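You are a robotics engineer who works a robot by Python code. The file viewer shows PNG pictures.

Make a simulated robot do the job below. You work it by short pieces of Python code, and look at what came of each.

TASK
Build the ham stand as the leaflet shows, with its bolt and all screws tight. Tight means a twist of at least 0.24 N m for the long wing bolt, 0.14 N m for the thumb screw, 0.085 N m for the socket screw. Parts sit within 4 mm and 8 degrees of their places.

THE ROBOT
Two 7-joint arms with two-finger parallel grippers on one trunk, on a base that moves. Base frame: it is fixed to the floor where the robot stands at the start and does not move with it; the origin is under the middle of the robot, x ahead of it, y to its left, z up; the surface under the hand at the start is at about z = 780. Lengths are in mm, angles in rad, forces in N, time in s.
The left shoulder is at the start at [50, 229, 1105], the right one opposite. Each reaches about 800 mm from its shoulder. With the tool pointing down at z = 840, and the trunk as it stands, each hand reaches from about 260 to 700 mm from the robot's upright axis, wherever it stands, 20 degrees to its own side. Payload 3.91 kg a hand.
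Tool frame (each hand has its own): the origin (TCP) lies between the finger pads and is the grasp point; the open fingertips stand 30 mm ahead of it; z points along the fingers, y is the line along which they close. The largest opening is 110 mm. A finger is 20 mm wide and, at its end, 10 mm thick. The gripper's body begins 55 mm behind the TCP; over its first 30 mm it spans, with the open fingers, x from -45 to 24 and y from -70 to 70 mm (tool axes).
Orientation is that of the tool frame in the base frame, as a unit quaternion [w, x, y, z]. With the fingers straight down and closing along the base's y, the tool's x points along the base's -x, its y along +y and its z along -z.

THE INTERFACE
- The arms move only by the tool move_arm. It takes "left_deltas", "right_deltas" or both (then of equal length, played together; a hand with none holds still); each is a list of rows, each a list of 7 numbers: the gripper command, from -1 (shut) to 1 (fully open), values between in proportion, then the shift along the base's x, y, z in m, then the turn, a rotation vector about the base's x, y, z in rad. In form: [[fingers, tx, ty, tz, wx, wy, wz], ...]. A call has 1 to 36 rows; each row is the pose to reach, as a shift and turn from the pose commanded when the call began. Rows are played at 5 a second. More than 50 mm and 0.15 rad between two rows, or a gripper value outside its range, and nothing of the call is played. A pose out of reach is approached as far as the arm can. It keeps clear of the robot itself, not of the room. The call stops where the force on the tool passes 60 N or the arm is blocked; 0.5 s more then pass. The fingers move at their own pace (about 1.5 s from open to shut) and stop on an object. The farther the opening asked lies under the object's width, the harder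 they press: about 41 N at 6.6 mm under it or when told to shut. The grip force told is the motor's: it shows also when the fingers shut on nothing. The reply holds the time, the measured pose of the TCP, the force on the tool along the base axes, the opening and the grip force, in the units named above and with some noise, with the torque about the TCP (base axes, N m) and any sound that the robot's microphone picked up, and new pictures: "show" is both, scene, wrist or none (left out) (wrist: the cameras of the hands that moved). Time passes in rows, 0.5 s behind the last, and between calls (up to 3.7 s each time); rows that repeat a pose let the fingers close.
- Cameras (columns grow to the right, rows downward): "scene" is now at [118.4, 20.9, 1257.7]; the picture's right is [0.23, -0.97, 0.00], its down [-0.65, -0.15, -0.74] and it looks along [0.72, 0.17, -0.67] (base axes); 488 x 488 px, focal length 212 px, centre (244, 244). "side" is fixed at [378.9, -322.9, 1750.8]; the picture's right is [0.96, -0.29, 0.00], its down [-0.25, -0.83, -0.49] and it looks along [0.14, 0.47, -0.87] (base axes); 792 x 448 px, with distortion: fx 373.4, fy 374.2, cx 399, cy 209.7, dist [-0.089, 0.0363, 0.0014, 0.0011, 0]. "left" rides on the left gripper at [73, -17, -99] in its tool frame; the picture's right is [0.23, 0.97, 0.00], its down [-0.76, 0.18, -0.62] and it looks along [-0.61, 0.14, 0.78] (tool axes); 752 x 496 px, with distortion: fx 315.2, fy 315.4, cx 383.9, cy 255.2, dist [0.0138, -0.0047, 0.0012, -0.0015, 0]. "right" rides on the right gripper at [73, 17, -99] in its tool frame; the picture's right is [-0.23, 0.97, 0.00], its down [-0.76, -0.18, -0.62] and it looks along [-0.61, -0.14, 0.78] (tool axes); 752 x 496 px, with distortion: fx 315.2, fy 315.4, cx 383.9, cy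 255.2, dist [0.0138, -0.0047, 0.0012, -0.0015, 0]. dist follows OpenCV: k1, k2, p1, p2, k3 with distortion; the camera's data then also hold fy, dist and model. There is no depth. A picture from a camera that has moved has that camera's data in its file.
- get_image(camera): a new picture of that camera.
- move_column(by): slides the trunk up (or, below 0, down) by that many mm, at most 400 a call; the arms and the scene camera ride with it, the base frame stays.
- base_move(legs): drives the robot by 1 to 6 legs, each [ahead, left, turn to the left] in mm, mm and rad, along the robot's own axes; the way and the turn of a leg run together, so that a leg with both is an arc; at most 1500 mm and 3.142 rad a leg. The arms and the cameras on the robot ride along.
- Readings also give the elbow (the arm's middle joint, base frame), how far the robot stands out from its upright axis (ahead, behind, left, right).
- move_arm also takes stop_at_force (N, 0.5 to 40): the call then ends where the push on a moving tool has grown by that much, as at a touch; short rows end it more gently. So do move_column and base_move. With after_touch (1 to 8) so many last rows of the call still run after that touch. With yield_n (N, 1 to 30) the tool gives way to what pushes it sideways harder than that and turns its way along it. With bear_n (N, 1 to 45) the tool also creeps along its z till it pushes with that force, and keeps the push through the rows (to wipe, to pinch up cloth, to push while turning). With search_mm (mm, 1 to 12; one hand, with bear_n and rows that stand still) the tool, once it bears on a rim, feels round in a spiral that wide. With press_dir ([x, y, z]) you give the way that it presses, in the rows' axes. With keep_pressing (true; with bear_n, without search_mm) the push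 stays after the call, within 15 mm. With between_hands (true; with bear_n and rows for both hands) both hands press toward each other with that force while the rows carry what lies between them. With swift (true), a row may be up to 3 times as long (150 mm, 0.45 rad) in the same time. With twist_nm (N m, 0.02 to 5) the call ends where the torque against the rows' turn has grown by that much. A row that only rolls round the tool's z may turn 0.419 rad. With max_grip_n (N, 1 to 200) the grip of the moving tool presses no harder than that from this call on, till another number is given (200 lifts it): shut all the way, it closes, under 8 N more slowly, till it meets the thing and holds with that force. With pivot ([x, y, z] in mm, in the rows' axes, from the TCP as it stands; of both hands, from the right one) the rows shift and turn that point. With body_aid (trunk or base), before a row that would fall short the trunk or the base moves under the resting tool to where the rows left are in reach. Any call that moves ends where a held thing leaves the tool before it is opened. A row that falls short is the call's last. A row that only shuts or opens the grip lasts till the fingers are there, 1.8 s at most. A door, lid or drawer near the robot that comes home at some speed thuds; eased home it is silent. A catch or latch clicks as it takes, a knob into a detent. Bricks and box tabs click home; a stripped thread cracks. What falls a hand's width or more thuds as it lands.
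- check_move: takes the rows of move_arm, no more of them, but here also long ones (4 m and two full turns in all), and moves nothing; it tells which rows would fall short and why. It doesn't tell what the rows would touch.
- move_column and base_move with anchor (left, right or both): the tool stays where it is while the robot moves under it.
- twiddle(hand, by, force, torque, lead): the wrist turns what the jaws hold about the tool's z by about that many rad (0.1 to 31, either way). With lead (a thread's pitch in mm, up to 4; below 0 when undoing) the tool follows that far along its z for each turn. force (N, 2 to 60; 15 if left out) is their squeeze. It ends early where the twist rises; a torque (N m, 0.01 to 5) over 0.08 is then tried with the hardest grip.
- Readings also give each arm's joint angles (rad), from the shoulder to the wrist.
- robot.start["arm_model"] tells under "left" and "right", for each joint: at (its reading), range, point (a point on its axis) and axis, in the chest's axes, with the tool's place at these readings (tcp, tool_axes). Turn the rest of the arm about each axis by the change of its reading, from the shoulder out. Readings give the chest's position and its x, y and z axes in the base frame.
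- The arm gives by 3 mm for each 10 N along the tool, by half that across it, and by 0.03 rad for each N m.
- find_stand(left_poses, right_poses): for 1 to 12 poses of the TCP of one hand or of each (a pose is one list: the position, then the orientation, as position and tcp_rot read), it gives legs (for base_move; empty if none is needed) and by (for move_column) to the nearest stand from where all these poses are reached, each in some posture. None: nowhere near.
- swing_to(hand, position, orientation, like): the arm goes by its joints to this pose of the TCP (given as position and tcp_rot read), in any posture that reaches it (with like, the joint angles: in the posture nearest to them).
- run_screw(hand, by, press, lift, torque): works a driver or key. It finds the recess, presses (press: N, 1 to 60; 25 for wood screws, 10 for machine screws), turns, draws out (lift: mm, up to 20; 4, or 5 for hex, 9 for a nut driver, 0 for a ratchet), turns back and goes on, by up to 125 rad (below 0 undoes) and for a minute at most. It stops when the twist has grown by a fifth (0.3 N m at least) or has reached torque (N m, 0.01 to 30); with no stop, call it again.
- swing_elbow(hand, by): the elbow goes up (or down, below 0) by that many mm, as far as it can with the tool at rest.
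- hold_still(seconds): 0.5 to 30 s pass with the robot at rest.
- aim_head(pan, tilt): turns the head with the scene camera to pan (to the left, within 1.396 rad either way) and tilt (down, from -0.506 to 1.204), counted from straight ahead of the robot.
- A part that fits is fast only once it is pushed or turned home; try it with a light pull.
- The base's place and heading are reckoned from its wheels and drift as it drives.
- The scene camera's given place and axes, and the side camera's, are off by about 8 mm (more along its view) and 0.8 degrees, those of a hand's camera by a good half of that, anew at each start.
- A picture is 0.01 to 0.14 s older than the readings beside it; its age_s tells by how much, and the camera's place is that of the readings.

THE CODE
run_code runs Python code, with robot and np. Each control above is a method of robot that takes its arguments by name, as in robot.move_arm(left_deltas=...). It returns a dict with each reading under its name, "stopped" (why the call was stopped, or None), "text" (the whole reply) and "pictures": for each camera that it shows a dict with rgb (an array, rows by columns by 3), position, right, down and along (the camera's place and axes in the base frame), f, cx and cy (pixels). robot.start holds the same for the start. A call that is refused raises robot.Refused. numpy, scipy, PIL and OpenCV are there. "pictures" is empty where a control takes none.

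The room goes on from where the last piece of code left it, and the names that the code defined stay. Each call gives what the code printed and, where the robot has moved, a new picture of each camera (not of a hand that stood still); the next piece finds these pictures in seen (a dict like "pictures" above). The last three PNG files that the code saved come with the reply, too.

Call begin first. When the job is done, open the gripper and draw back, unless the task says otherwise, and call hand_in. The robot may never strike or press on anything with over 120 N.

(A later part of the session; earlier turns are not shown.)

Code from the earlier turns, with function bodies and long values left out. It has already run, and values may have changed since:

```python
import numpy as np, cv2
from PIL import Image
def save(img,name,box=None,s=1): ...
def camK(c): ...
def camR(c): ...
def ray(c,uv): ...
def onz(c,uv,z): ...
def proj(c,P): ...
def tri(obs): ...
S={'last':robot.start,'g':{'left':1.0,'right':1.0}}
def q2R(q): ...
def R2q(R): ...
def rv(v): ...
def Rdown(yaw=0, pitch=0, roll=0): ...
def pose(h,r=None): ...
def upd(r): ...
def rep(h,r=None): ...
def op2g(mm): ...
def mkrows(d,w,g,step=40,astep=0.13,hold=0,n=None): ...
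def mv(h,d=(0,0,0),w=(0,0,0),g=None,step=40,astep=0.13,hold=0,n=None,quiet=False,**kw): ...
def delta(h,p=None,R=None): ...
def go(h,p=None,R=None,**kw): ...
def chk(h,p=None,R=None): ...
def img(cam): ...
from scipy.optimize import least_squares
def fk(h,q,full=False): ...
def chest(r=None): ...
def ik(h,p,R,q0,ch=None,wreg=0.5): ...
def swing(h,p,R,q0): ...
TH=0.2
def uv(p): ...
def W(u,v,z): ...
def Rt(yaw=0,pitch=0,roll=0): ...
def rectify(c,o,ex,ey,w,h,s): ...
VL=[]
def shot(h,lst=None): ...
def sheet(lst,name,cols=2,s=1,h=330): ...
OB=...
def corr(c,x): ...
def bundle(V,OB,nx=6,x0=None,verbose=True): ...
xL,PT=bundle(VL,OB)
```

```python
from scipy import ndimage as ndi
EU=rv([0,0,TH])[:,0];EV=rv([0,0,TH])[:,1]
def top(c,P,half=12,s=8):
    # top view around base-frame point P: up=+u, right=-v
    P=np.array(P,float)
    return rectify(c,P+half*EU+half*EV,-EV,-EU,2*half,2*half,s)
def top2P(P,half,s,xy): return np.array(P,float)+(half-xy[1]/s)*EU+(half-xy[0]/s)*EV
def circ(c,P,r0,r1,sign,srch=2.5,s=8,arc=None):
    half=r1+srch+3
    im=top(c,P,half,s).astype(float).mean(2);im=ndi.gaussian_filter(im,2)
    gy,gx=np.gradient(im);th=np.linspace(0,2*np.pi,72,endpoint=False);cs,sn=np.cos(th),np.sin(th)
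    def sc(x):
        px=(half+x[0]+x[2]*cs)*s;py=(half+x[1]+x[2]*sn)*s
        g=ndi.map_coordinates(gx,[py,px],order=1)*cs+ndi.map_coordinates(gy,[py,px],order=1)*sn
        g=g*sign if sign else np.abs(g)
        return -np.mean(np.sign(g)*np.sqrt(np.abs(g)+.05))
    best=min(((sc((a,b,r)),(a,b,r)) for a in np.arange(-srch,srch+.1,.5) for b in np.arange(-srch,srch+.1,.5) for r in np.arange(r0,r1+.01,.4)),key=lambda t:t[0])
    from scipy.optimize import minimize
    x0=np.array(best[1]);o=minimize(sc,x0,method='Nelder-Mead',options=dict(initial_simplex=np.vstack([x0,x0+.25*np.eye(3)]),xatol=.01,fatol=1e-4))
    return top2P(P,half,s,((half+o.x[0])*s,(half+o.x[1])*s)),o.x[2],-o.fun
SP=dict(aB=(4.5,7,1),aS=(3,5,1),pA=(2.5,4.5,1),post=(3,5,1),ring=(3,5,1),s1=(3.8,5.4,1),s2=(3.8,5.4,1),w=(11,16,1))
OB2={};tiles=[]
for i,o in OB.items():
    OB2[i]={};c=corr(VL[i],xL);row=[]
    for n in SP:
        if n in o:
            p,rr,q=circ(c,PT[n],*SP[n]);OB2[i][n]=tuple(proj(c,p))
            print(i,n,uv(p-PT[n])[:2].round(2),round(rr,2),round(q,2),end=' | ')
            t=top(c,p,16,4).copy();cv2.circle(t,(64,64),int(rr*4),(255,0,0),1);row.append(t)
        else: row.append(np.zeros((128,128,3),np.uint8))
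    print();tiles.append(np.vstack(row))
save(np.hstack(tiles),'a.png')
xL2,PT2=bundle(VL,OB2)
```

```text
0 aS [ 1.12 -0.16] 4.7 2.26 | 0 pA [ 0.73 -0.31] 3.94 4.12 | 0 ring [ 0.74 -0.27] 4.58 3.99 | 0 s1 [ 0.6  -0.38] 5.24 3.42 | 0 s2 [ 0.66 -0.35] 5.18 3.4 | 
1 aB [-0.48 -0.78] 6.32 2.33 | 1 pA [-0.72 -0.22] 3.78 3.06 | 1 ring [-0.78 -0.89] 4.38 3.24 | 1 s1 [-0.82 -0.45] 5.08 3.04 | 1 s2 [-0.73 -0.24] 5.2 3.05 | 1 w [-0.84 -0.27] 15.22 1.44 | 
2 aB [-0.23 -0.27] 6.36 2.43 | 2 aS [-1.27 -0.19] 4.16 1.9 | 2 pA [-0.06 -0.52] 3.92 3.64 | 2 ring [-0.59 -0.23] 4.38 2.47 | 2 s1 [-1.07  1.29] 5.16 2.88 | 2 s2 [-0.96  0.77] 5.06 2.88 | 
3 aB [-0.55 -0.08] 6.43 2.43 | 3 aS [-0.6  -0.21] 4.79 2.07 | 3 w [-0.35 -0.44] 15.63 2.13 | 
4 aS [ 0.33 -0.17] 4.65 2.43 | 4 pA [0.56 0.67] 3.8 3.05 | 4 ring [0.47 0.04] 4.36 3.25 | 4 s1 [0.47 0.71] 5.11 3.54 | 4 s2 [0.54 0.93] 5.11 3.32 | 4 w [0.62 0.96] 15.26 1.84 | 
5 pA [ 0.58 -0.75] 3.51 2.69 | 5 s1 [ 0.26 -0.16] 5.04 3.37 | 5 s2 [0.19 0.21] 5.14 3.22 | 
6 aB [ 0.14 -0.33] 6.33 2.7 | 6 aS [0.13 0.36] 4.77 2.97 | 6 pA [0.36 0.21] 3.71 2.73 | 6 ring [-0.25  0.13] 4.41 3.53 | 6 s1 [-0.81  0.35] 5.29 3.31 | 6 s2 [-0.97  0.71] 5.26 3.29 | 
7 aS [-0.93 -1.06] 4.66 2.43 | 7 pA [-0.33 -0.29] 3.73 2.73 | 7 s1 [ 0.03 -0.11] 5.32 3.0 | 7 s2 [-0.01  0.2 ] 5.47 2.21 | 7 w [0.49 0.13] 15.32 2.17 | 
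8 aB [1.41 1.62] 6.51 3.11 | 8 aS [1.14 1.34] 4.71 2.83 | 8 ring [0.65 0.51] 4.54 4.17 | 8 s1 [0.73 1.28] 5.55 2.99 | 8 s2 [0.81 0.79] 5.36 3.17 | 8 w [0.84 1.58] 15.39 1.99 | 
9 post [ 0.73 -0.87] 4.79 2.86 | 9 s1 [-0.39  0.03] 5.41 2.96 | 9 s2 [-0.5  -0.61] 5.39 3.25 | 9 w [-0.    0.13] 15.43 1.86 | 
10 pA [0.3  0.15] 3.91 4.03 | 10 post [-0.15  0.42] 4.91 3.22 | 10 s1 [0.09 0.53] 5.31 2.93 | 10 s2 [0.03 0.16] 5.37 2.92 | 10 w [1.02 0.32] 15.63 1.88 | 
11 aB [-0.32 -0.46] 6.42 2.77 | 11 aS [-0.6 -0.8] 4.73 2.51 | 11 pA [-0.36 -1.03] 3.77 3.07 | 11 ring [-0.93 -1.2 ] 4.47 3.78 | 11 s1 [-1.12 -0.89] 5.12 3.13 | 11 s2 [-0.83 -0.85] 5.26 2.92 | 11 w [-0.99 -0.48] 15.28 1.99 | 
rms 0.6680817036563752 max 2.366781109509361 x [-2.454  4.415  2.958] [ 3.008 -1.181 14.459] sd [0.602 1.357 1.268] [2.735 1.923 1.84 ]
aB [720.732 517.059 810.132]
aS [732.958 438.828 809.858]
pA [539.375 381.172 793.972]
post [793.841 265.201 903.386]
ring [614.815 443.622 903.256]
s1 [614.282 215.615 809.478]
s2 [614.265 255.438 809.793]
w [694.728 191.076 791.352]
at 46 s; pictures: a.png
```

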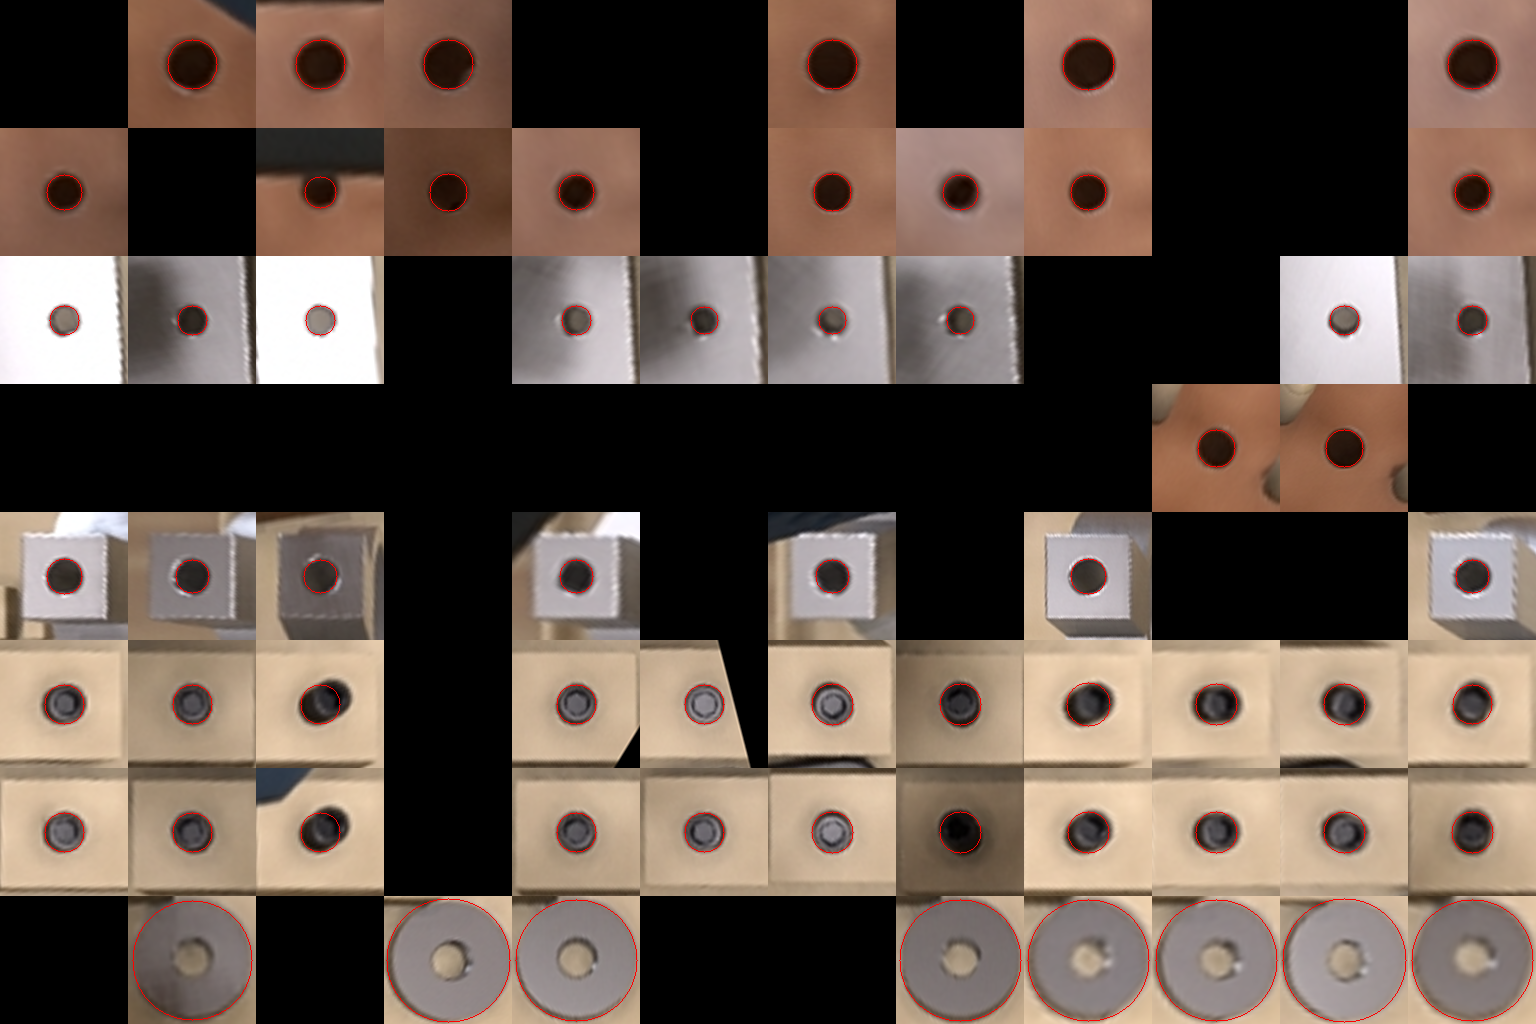

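```python
cs=[]
for k in range(6):
    c=shot('left',cs); cc=corr(c,xL2)
    print(S['last']['t'],c['position'],c['along'].round(4)*1000,c['tool'][0],S['last']['chest position'],c['age_s'],[np.round(proj(cc,circ(cc,PT2[n],*SP[n])[0]),2) for n in ['aB','pA']])
```

```text
46.6 [ 422.9  374.  1139.1] [ 615.5  -43.1 -787. ] [ 497.2  369.4 1041.1] [107.2, 20.4, 1097.2] 0.043 [array([641.02, 179.88]), array([503.25,  30.89])]
47.1 [ 422.9  374.  1139.1] [ 615.6  -43.1 -786.9] [ 497.2  369.4 1041.1] [107.2, 20.4, 1097.2] 0.051 [array([641.01, 179.79]), array([503.22,  30.85])]
47.6 [ 422.9  374.  1139.2] [ 615.6  -43.  -786.9] [ 497.2  369.5 1041.1] [107.2, 20.4, 1097.2] 0.025 [array([640.96, 179.82]), array([503.2 ,  30.82])]
48.1 [ 422.9  374.  1139.1] [ 615.6  -43.  -786.9] [ 497.2  369.5 1041.1] [107.2, 20.4, 1097.2] 0.033 [array([640.95, 179.85]), array([503.19,  30.85])]
48.6 [ 422.9  374.  1139.1] [ 615.6  -43.  -786.9] [ 497.2  369.5 1041.1] [107.2, 20.4, 1097.2] 0.042 [array([640.95, 179.85]), array([503.18,  30.85])]
49.1 [ 422.9  374.  1139.1] [ 615.6  -43.  -786.9] [ 497.2  369.5 1041.1] [107.2, 20.4, 1097.2] 0.05 [array([640.96, 179.86]), array([503.2 ,  30.84])]
at 49 s; pictures: scene, side
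```

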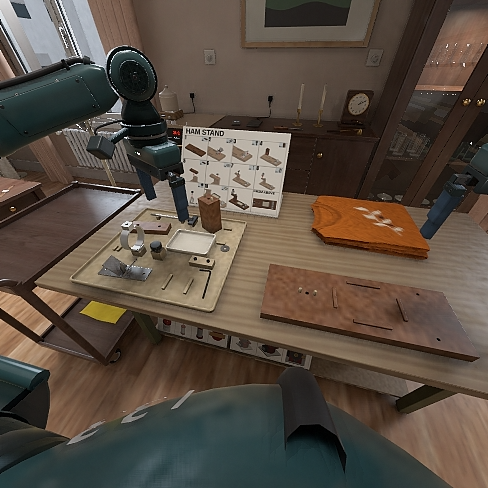

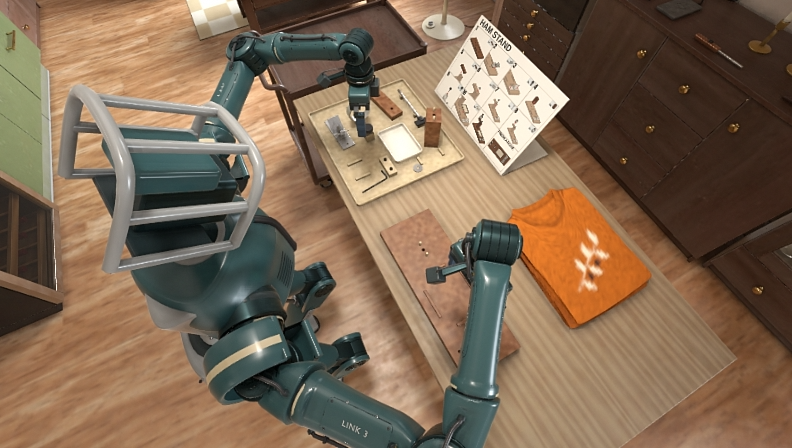

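```python
def pert(c,y):
    # small motion of the whole hand about its TCP
    d=dict(c);p=c['tool'][0];Q=rv(y[3:6])
    d['position']=p+Q@(np.array(c['position'])-p)+y[:3]
    for k in('right','down','along'): d[k]=Q@np.array(c[k])
    return d
def bundle2(V,OB,xfix=None,sp=0.5,sr=0.002,spx=0.2,verbose=True,fixpts=None,extra=None):
    ids=[i for i in OB if OB[i]]
    names=sorted({n for o in OB.values() for n in o});fixpts=fixpts or {}
    x0=np.zeros(6) if xfix is None else xfix
    X0=[fixpts[n] if n in fixpts else tri([(corr(V[i],x0),o[n]) for i,o in OB.items() if n in o])[0] for n in names]
    nv=len(ids)
    def f(x):
        Y=x[6:6+6*nv].reshape(-1,6);X=x[6+6*nv:].reshape(-1,3);res=[]
        for k,i in enumerate(ids):
            o=OB[i];c=pert(corr(V[i],x[:6]),Y[k]);ns=list(o)
            res.append((np.atleast_2d(proj(c,[X[names.index(n)] for n in ns]))-np.array([o[n] for n in ns])).ravel()/spx)
        pr=np.r_[x[:3]/5,x[3:6]/0.01] if xfix is None else np.r_[(x[:3]-xfix[:3])/.01,(x[3:6]-xfix[3:6])/1e-5]
        fp=[(X[names.index(n)]-fixpts[n])/.3 for n in names if n in fixpts]
        return np.r_[np.concatenate(res),(Y[:,:3]/sp).ravel(),(Y[:,3:]/sr).ravel(),pr,np.ravel(fp),extra(x[:6]) if extra else []]
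    xs=np.r_[np.tile([1,1,1,.003,.003,.003],nv+1),np.ones(3*len(names))]
    s=least_squares(f,np.r_[x0,np.zeros(6*nv),np.ravel(X0)],x_scale=xs)
    sdv=np.sqrt(np.diag(np.linalg.inv(s.jac.T@s.jac)))
    pts={n:s.x[6+6*nv:].reshape(-1,3)[k] for k,n in enumerate(names)}
    no=2*sum(len(o) for o in OB.values());Y=s.x[6:6+6*nv].reshape(-1,6)
    if verbose:
        print('px rms',np.sqrt(np.mean(s.fun[:no]**2))*spx,'x',s.x[:3],s.x[3:6]*1000,'sd',sdv[:3],sdv[3:6]*1000)
        print(np.c_[Y[:,:3],Y[:,3:]*1000].round(1))
        for n in names: print(n,uv(pts[n]).round(2))
    return s.x[:6],pts,dict(zip(ids,Y))
OB3={i:{n:p for n,p in o.items() if not(n in('s1','s2') and i in (2,8,9,10,11)) and not (i==2 and n=='aS')} for i,o in OB2.items()}
xL3,PT3,Y3=bundle2(VL,OB3)
def toolcam(c,x):
    cc=corr(c,x);p,R=c['tool'];d=dict(cc);d['position']=R.T@(cc['position']-p)
    for k in('right','down','along'): d[k]=R.T@cc[k]
    return d
c=VL[11];tc=toolcam(c,xL3);print(tc['position'],camR(tc))
im=cv2.resize(c['rgb'][130:330,130:630],None,fx=3,fy=3,interpolation=cv2.INTER_CUBIC)
im=np.clip(255*(im/255.)**0.6,0,255).astype(np.uint8)
for P_ in [(x,y,z) for x in(-10,10) for y in(-55,55) for z in(30,0)]:
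    q=(proj(tc,P_)-[130,130]+.5)*3-.5;cv2.circle(im,tuple(int(round(a)) for a in q),3,(255,0,0),1)
save(im,'a.png')
```

```text
px rms 0.06677829796978692 x [-1.612  2.986  3.787] [ 0.079 -3.202 12.138] sd [0.387 1.218 1.639] [1.346 1.825 2.12 ]
[[-0.6  0.  -0.  -0.2  1.7  0.3]
 [ 0.7  0.3  0.1  0.5 -0.2 -0. ]
 [ 0.2  0.2 -0.1  0.2  0.5  0.6]
 [ 0.5  0.3  0.1  1.2 -1.5 -0.9]
 [-0.3 -0.6  0.2 -1.6 -0.3  0.7]
 [-0.2  0.2 -0.   0.4  0.4 -0.2]
 [ 0.4 -0.3  0.   0.2 -0.8  1.1]
 [ 0.4  0.1 -0.2  0.2  0.3 -0.8]
 [-0.9 -0.7 -0.1 -0.9 -0.7 -0.9]
 [ 0.   0.2 -0.  -0.5  0.3  0.9]
 [-0.3 -0.4 -0.2  0.   0.6 -1.5]
 [ 0.   0.7  0.3  1.2  0.3  0.1]]
aB [720.91 517.42 808.87]
aS [733.11 439.14 808.69]
pA [539.49 380.98 793.42]
post [791.25 266.9  904.77]
ring [614.39 443.95 901.64]
s1 [614.23 215.84 809.99]
s2 [614.22 255.52 809.94]
w [695.21 191.25 790.41]
[ 68.193 -18.028 -96.416] [[ 0.214 -0.765 -0.608]
 [ 0.977  0.164  0.137]
 [-0.005 -0.623  0.782]]
at 49 s; pictures: a.png
```

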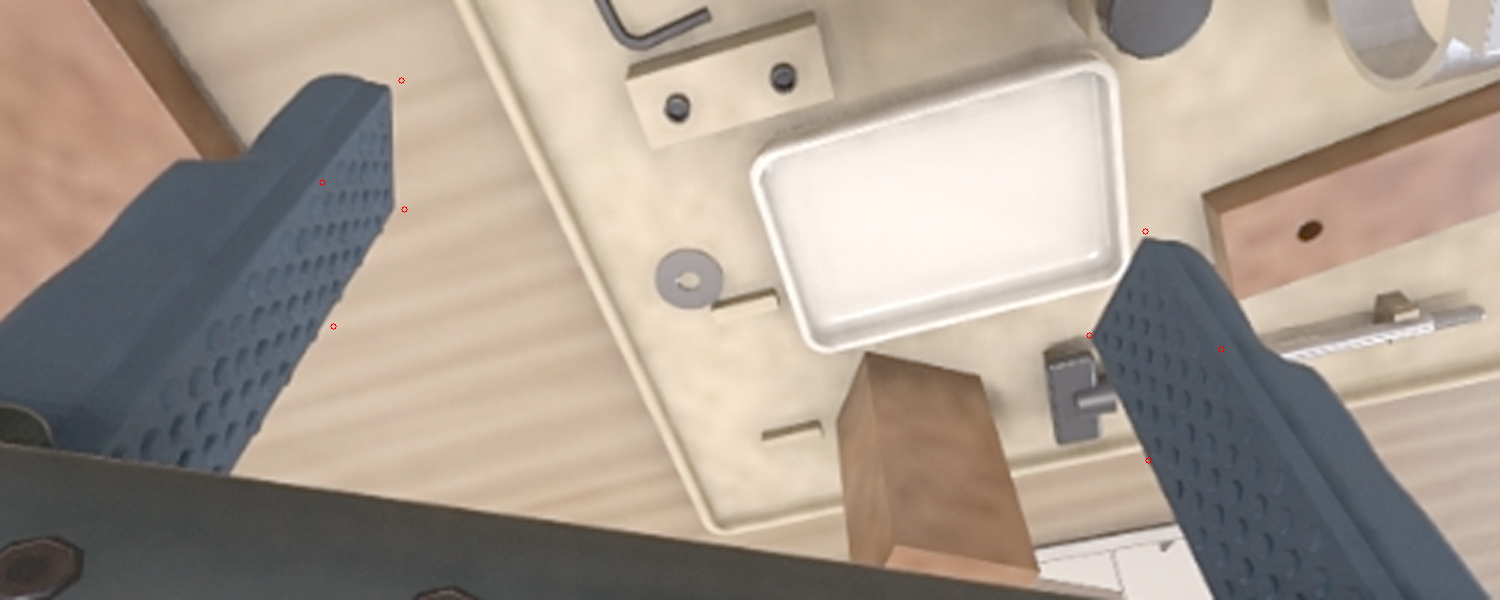

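```python
CL=[pert(corr(VL[i],xL3),Y3[i]) for i in range(12)]
from PIL import ImageDraw
def plan(c,u0,u1,v0,v1,z,s=6,grid=10,gam=1.0):
    im=rectify(c,W(u1,v1,z),-EV,-EU,v1-v0,u1-u0,s)
    if gam!=1: im=np.clip(255*(im/255.)**gam,0,255).astype(np.uint8)
    I=Image.fromarray(im);D=ImageDraw.Draw(I)
    for u in np.arange(np.ceil(u0/grid)*grid,u1+.1,grid):
        for v in np.arange(np.ceil(v0/grid)*grid,v1+.1,grid):
            x,y=(v1-v)*s,(u1-u)*s;D.line([x-2,y,x+2,y],fill=(0,255,255));D.line([x,y-2,x,y+2],fill=(0,255,255))
        D.text((2,(u1-u)*s-5),'%d'%u,fill=(255,0,0))
    for v in np.arange(np.ceil(v0/grid)*grid,v1+.1,grid*(1 if grid*s>=35 else 2)): D.text(((v1-v)*s-8,2),'%d'%v,fill=(255,0,0))
    return np.array(I)
save(plan(CL[2],490,660,190,530,793.4,4.5),'a.png')
save(plan(CL[3],670,850,160,560,808.8,3.8),'b.png')
save(np.hstack([plan(CL[10],740,840,215,315,904.8,7),plan(CL[9],740,840,215,315,904.8,7)]),'c.png')
```

```text
at 49 s; pictures: a.png, b.png, c.png
```

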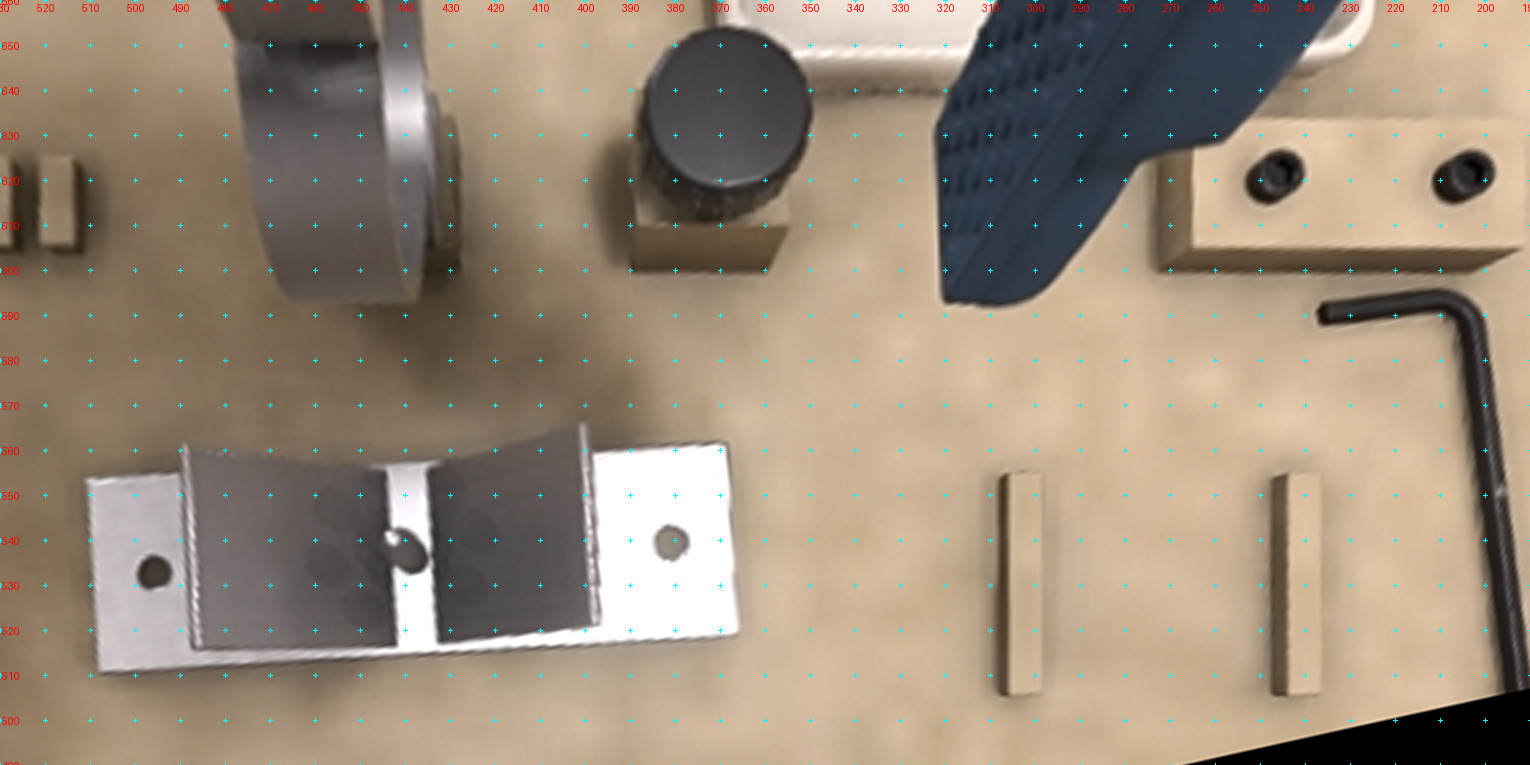

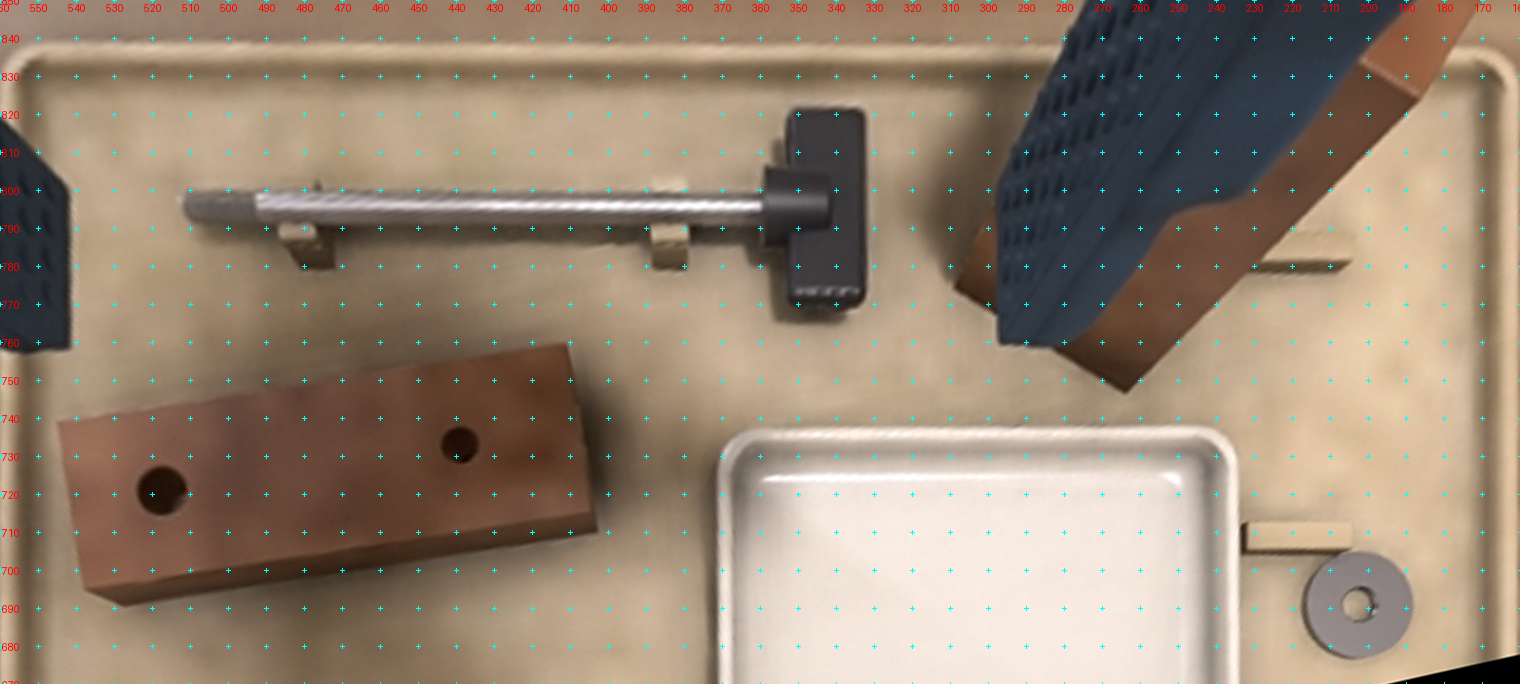

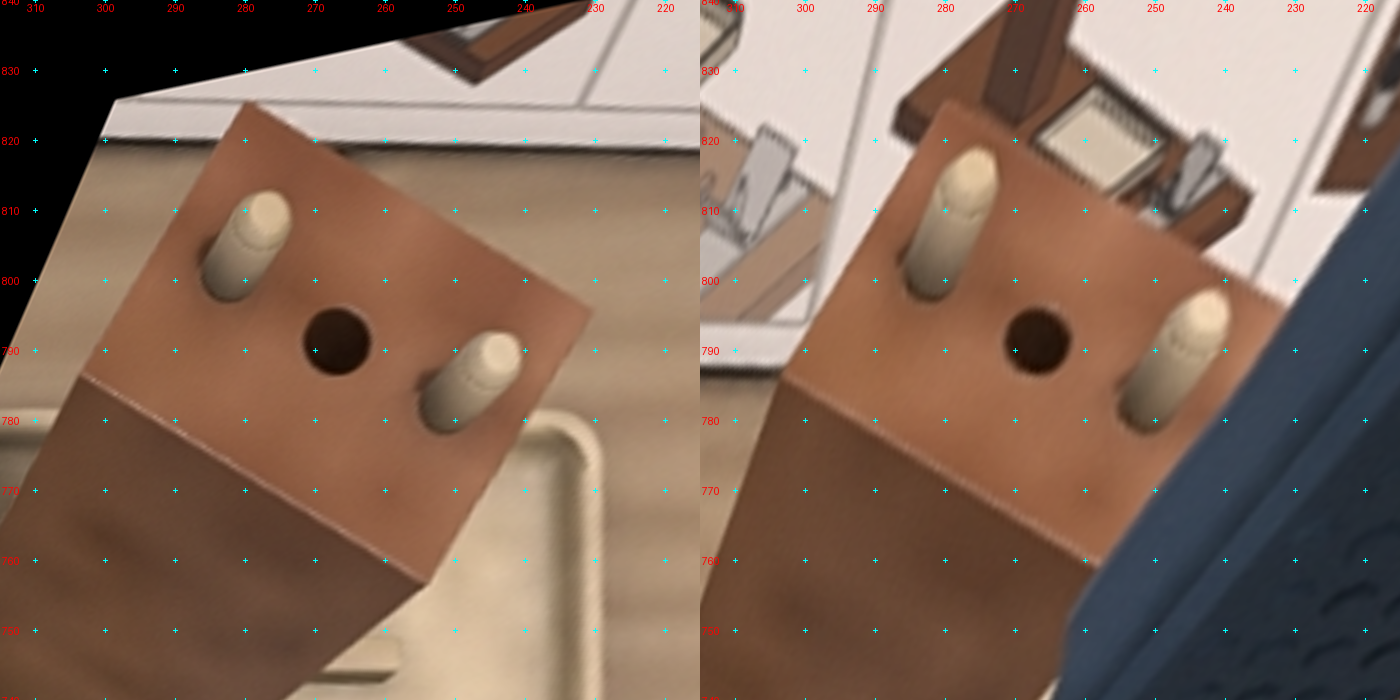

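```python
go('left',W(540,230,1020),Rt(0,0))
r=upd(robot.base_move(legs=[[60,-130,0]],stop_at_force=15));print(r['stopped'],r['robot x, y, heading'],uv(r['chest position']),r['right_joint angles'])
for p in [W(560,-420,1000),W(560,-200,960)]:
    q,e=ik('right',p,Rt(0,0),[1.7,0.8,-1.5,1.5,1.6,-1.7,0.4]);print(q,e)
```

```text
left t 50.4 p [ 481.5  330.9 1019.7] z [ 0.006  0.003 -1.   ] yaw 0.204 F [ 0. -1.  0.] T [ 0.01 -0.03 -0.04] op 110.2 gf 0.2 stop: None
None [188.3, -94.1, 0.199] [ 166.687 -132.558 1096.8  ] [1.927, 0.944, -1.506, 1.773, -1.285, 1.869, -2.262]
[ 1.752  1.136 -1.473  2.008  1.754 -1.775  0.89 ] 0.0011282503987730041
[ 1.683  0.496 -1.524  1.914  1.697 -1.632  1.42 ] 0.0016072775465981693
at 54 s; pictures: scene, right, left, side
```

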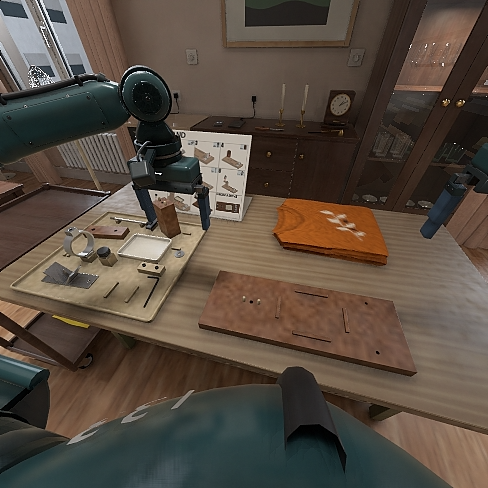

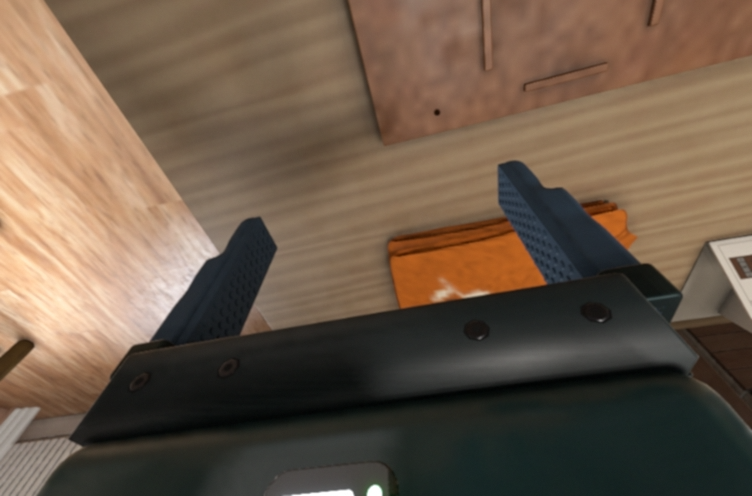

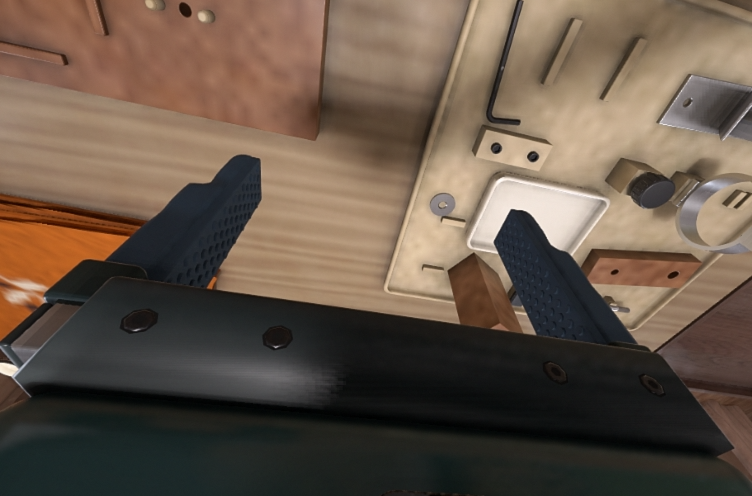

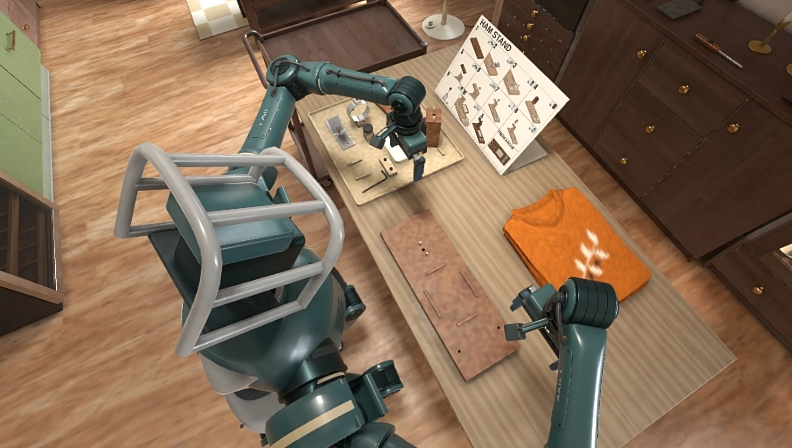

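```python
swing('right',W(560,-400,1050),Rt(0,0),[1.75,1.1,-1.47,2.0,1.75,-1.775,0.89])
VR=[]
for (u,v,z,yaw,pit) in [(520,-250,1020,0,0),(560,-330,930,0,-0.15),(560,-300,970,1.0,0),(560,-280,1000,1.6,0),(560,-320,930,1.6,0.1),(570,-200,1000,-1.0,0),(570,-180,980,-1.6,0),(600,-300,980,-2.5,0),(560,-200,1020,-1.6,0.2)]:
    go('right',W(u,v,z),Rt(yaw,pit),quiet=True); shot('right',VR); print(uv(pose('right')[0]),S['last']['stopped'],S['last']['right_joint angles'])
go('right',W(520,-480,1020),Rt(0,0))
sheet(VR[0:4],'a.png');sheet(VR[4:9],'b.png')
```

```text
ik [ 1.842  1.048 -1.421  1.953  1.85  -1.872  0.954] 0.0
right t 59.6 p [ 629.4 -280.8 1050. ] z [-0.004 -0.    -1.   ] yaw 0.196 F [ 0.9  0.2 -0.2] T [ 0.01  0.01 -0.01] op 110.0 gf 0.1 stop: None
[1.805, 1.045, -1.381, 1.951, 1.84, -1.888, 0.96] [497.4, -532.4, 1141.5] [189.1, -97.4, 1097.9]
[ 517.922 -249.672 1020.   ] None [1.792, 0.67, -1.414, 2.084, 1.864, -1.737, 1.442]
[ 559.248 -330.697  929.9  ] None [1.581, 0.866, -1.511, 1.951, 1.74, -1.7, 1.103]
[ 561.234 -298.755  969.2  ] None [1.651, 0.805, -1.443, 2.028, 1.7, -1.709, 0.23]
[ 560.671 -281.397 1001.   ] None [1.665, 0.73, -1.379, 1.99, 1.742, -1.777, -0.321]
[ 560.332 -321.326  931.2  ] None [1.485, 0.937, -1.401, 2.07, 1.62, -1.595, -0.471]
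[ 569.201 -199.051  998.2  ] None [1.728, 0.473, -1.463, 1.848, 1.752, -1.705, 2.391]
[ 570.468 -179.207  980.9  ] None [1.731, 0.414, -1.524, 1.813, 1.747, -1.646, 3.004]
[ 589.371 -263.135  981.   ] None [2.513, 0.283, -2.548, 1.871, 2.461, -0.953, 3.019]
[ 561.75 -198.56 1020.  ] None [2.475, 0.138, -2.278, 1.772, 2.388, -1.265, 2.688]
right t 83.0 p [ 605.2 -366.8 1019.5] z [-0.001  0.01  -1.   ] yaw 0.200 F [-0.6 -0.2 -0.7] T [-0.03 -0.04  0.04] op 110.0 gf 0.0 stop: None
at 83 s; pictures: scene, right, side, a.png, b.png
```

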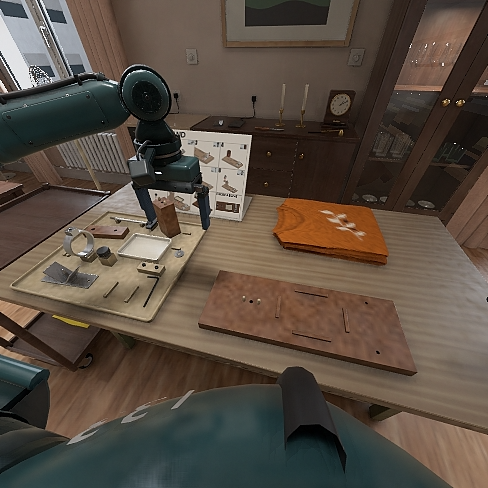

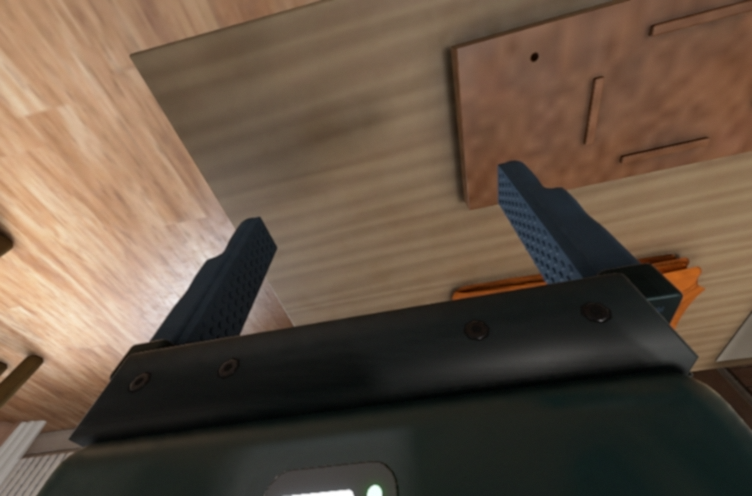

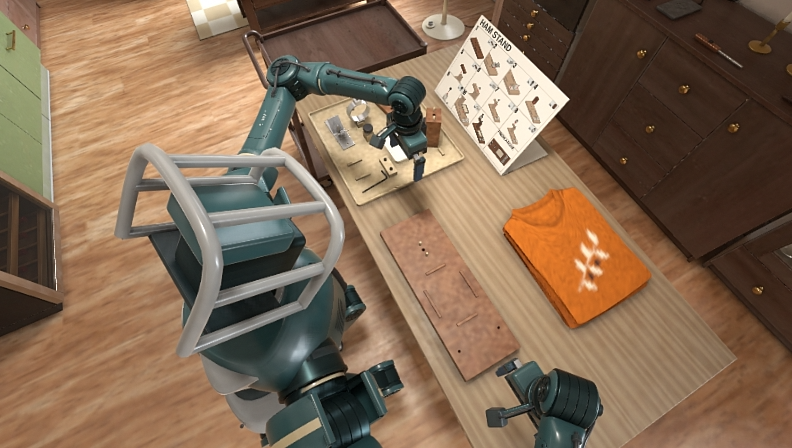

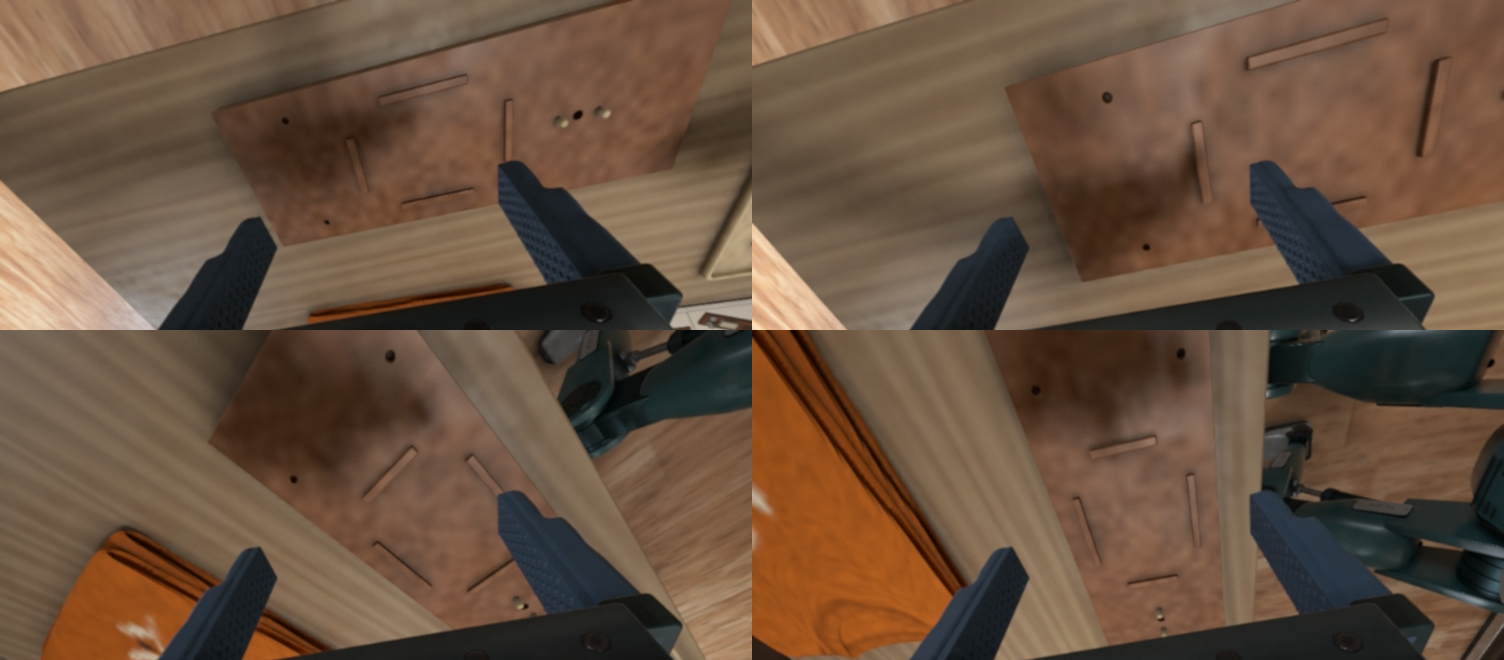

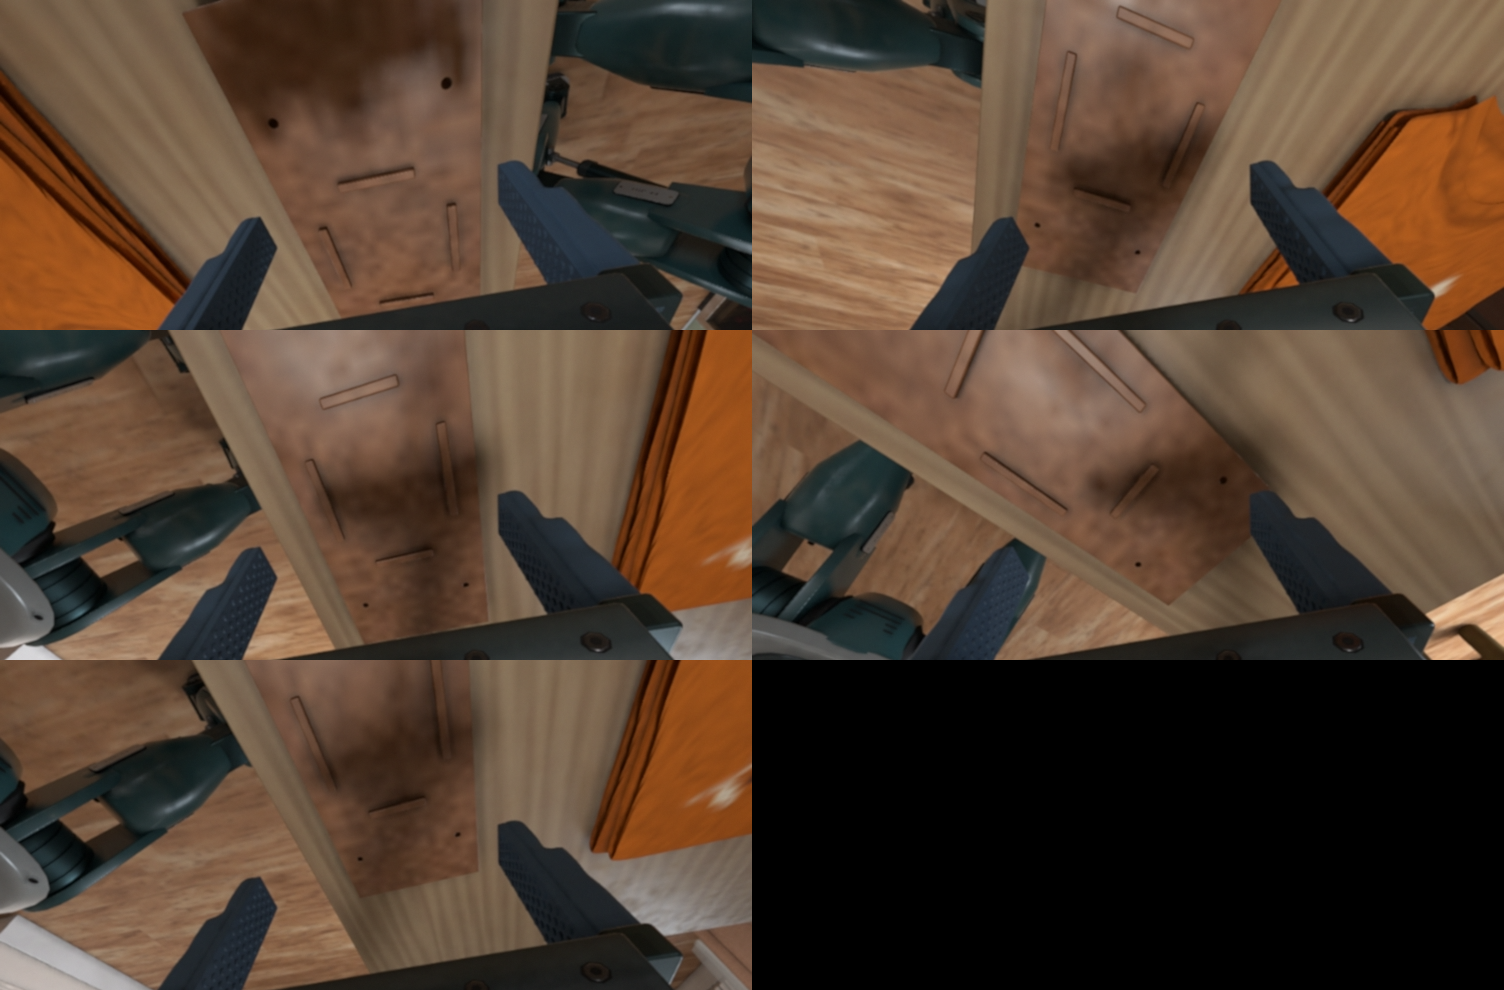

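```python
def pre(h,p,R):
    q,e=ik(h,p,R,S['last'][h+'_joint angles']);return q,e
print(S['last']['right_joint angles'])
VB=[]
for (u,v,z,yaw,pit) in [(520,-30,1000,0,0),(560,-60,920,0,0),(560,-80,920,-1.5,0),(560,-200,960,-1.5,0),(560,-300,920,-1.5,0),(560,-320,900,0,0),(560,-290,920,0.8,0),(600,-200,1000,-2.6,0)]:
    q,e=pre('left',W(u,v,z),Rt(yaw,pit))
    if e>1 or abs(q[6])>2.85: print('skip',q,e);continue
    go('left',W(u,v,z),Rt(yaw,pit),quiet=True); shot('left',VB); print(uv(pose('left')[0]),S['last']['stopped'],S['last']['left_joint angles'])
sheet(VB[0:4],'a.png');sheet(VB[4:9],'b.png')
```

```text
[2.477, 1.319, -2.185, 2.072, 1.885, -1.702, 0.705]
[ 521.811  -29.149 1000.3  ] None [1.831, 0.648, -1.539, 2.091, 1.84, -1.628, 1.461]
[559.523 -59.547 919.8  ] None [1.688, 0.525, -1.667, 1.948, 1.648, -1.499, 1.421]
[559.41  -80.237 919.5  ] None [1.669, 0.457, -1.628, 1.906, 1.651, -1.532, -0.054]
[ 560.547 -200.97   961.1  ] None [1.709, 0.072, -1.562, 1.585, 1.703, -1.588, 0.017]
[ 559.682 -299.869  917.   ] None [1.651, -0.258, -1.621, 1.213, 1.672, -1.531, -0.03]
[ 560.06  -320.148  902.3  ] None [1.632, -0.337, -1.669, 1.11, 1.674, -1.494, 1.447]
[ 558.729 -288.962  920.3  ] None [1.696, -0.218, -1.676, 1.276, 1.724, -1.475, 2.281]
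skip [ 1.739 -0.234 -2.516  0.085  2.718 -1.841  2.952] 379.25464680795284
at 99 s; pictures: scene, left, side, a.png, b.png
```

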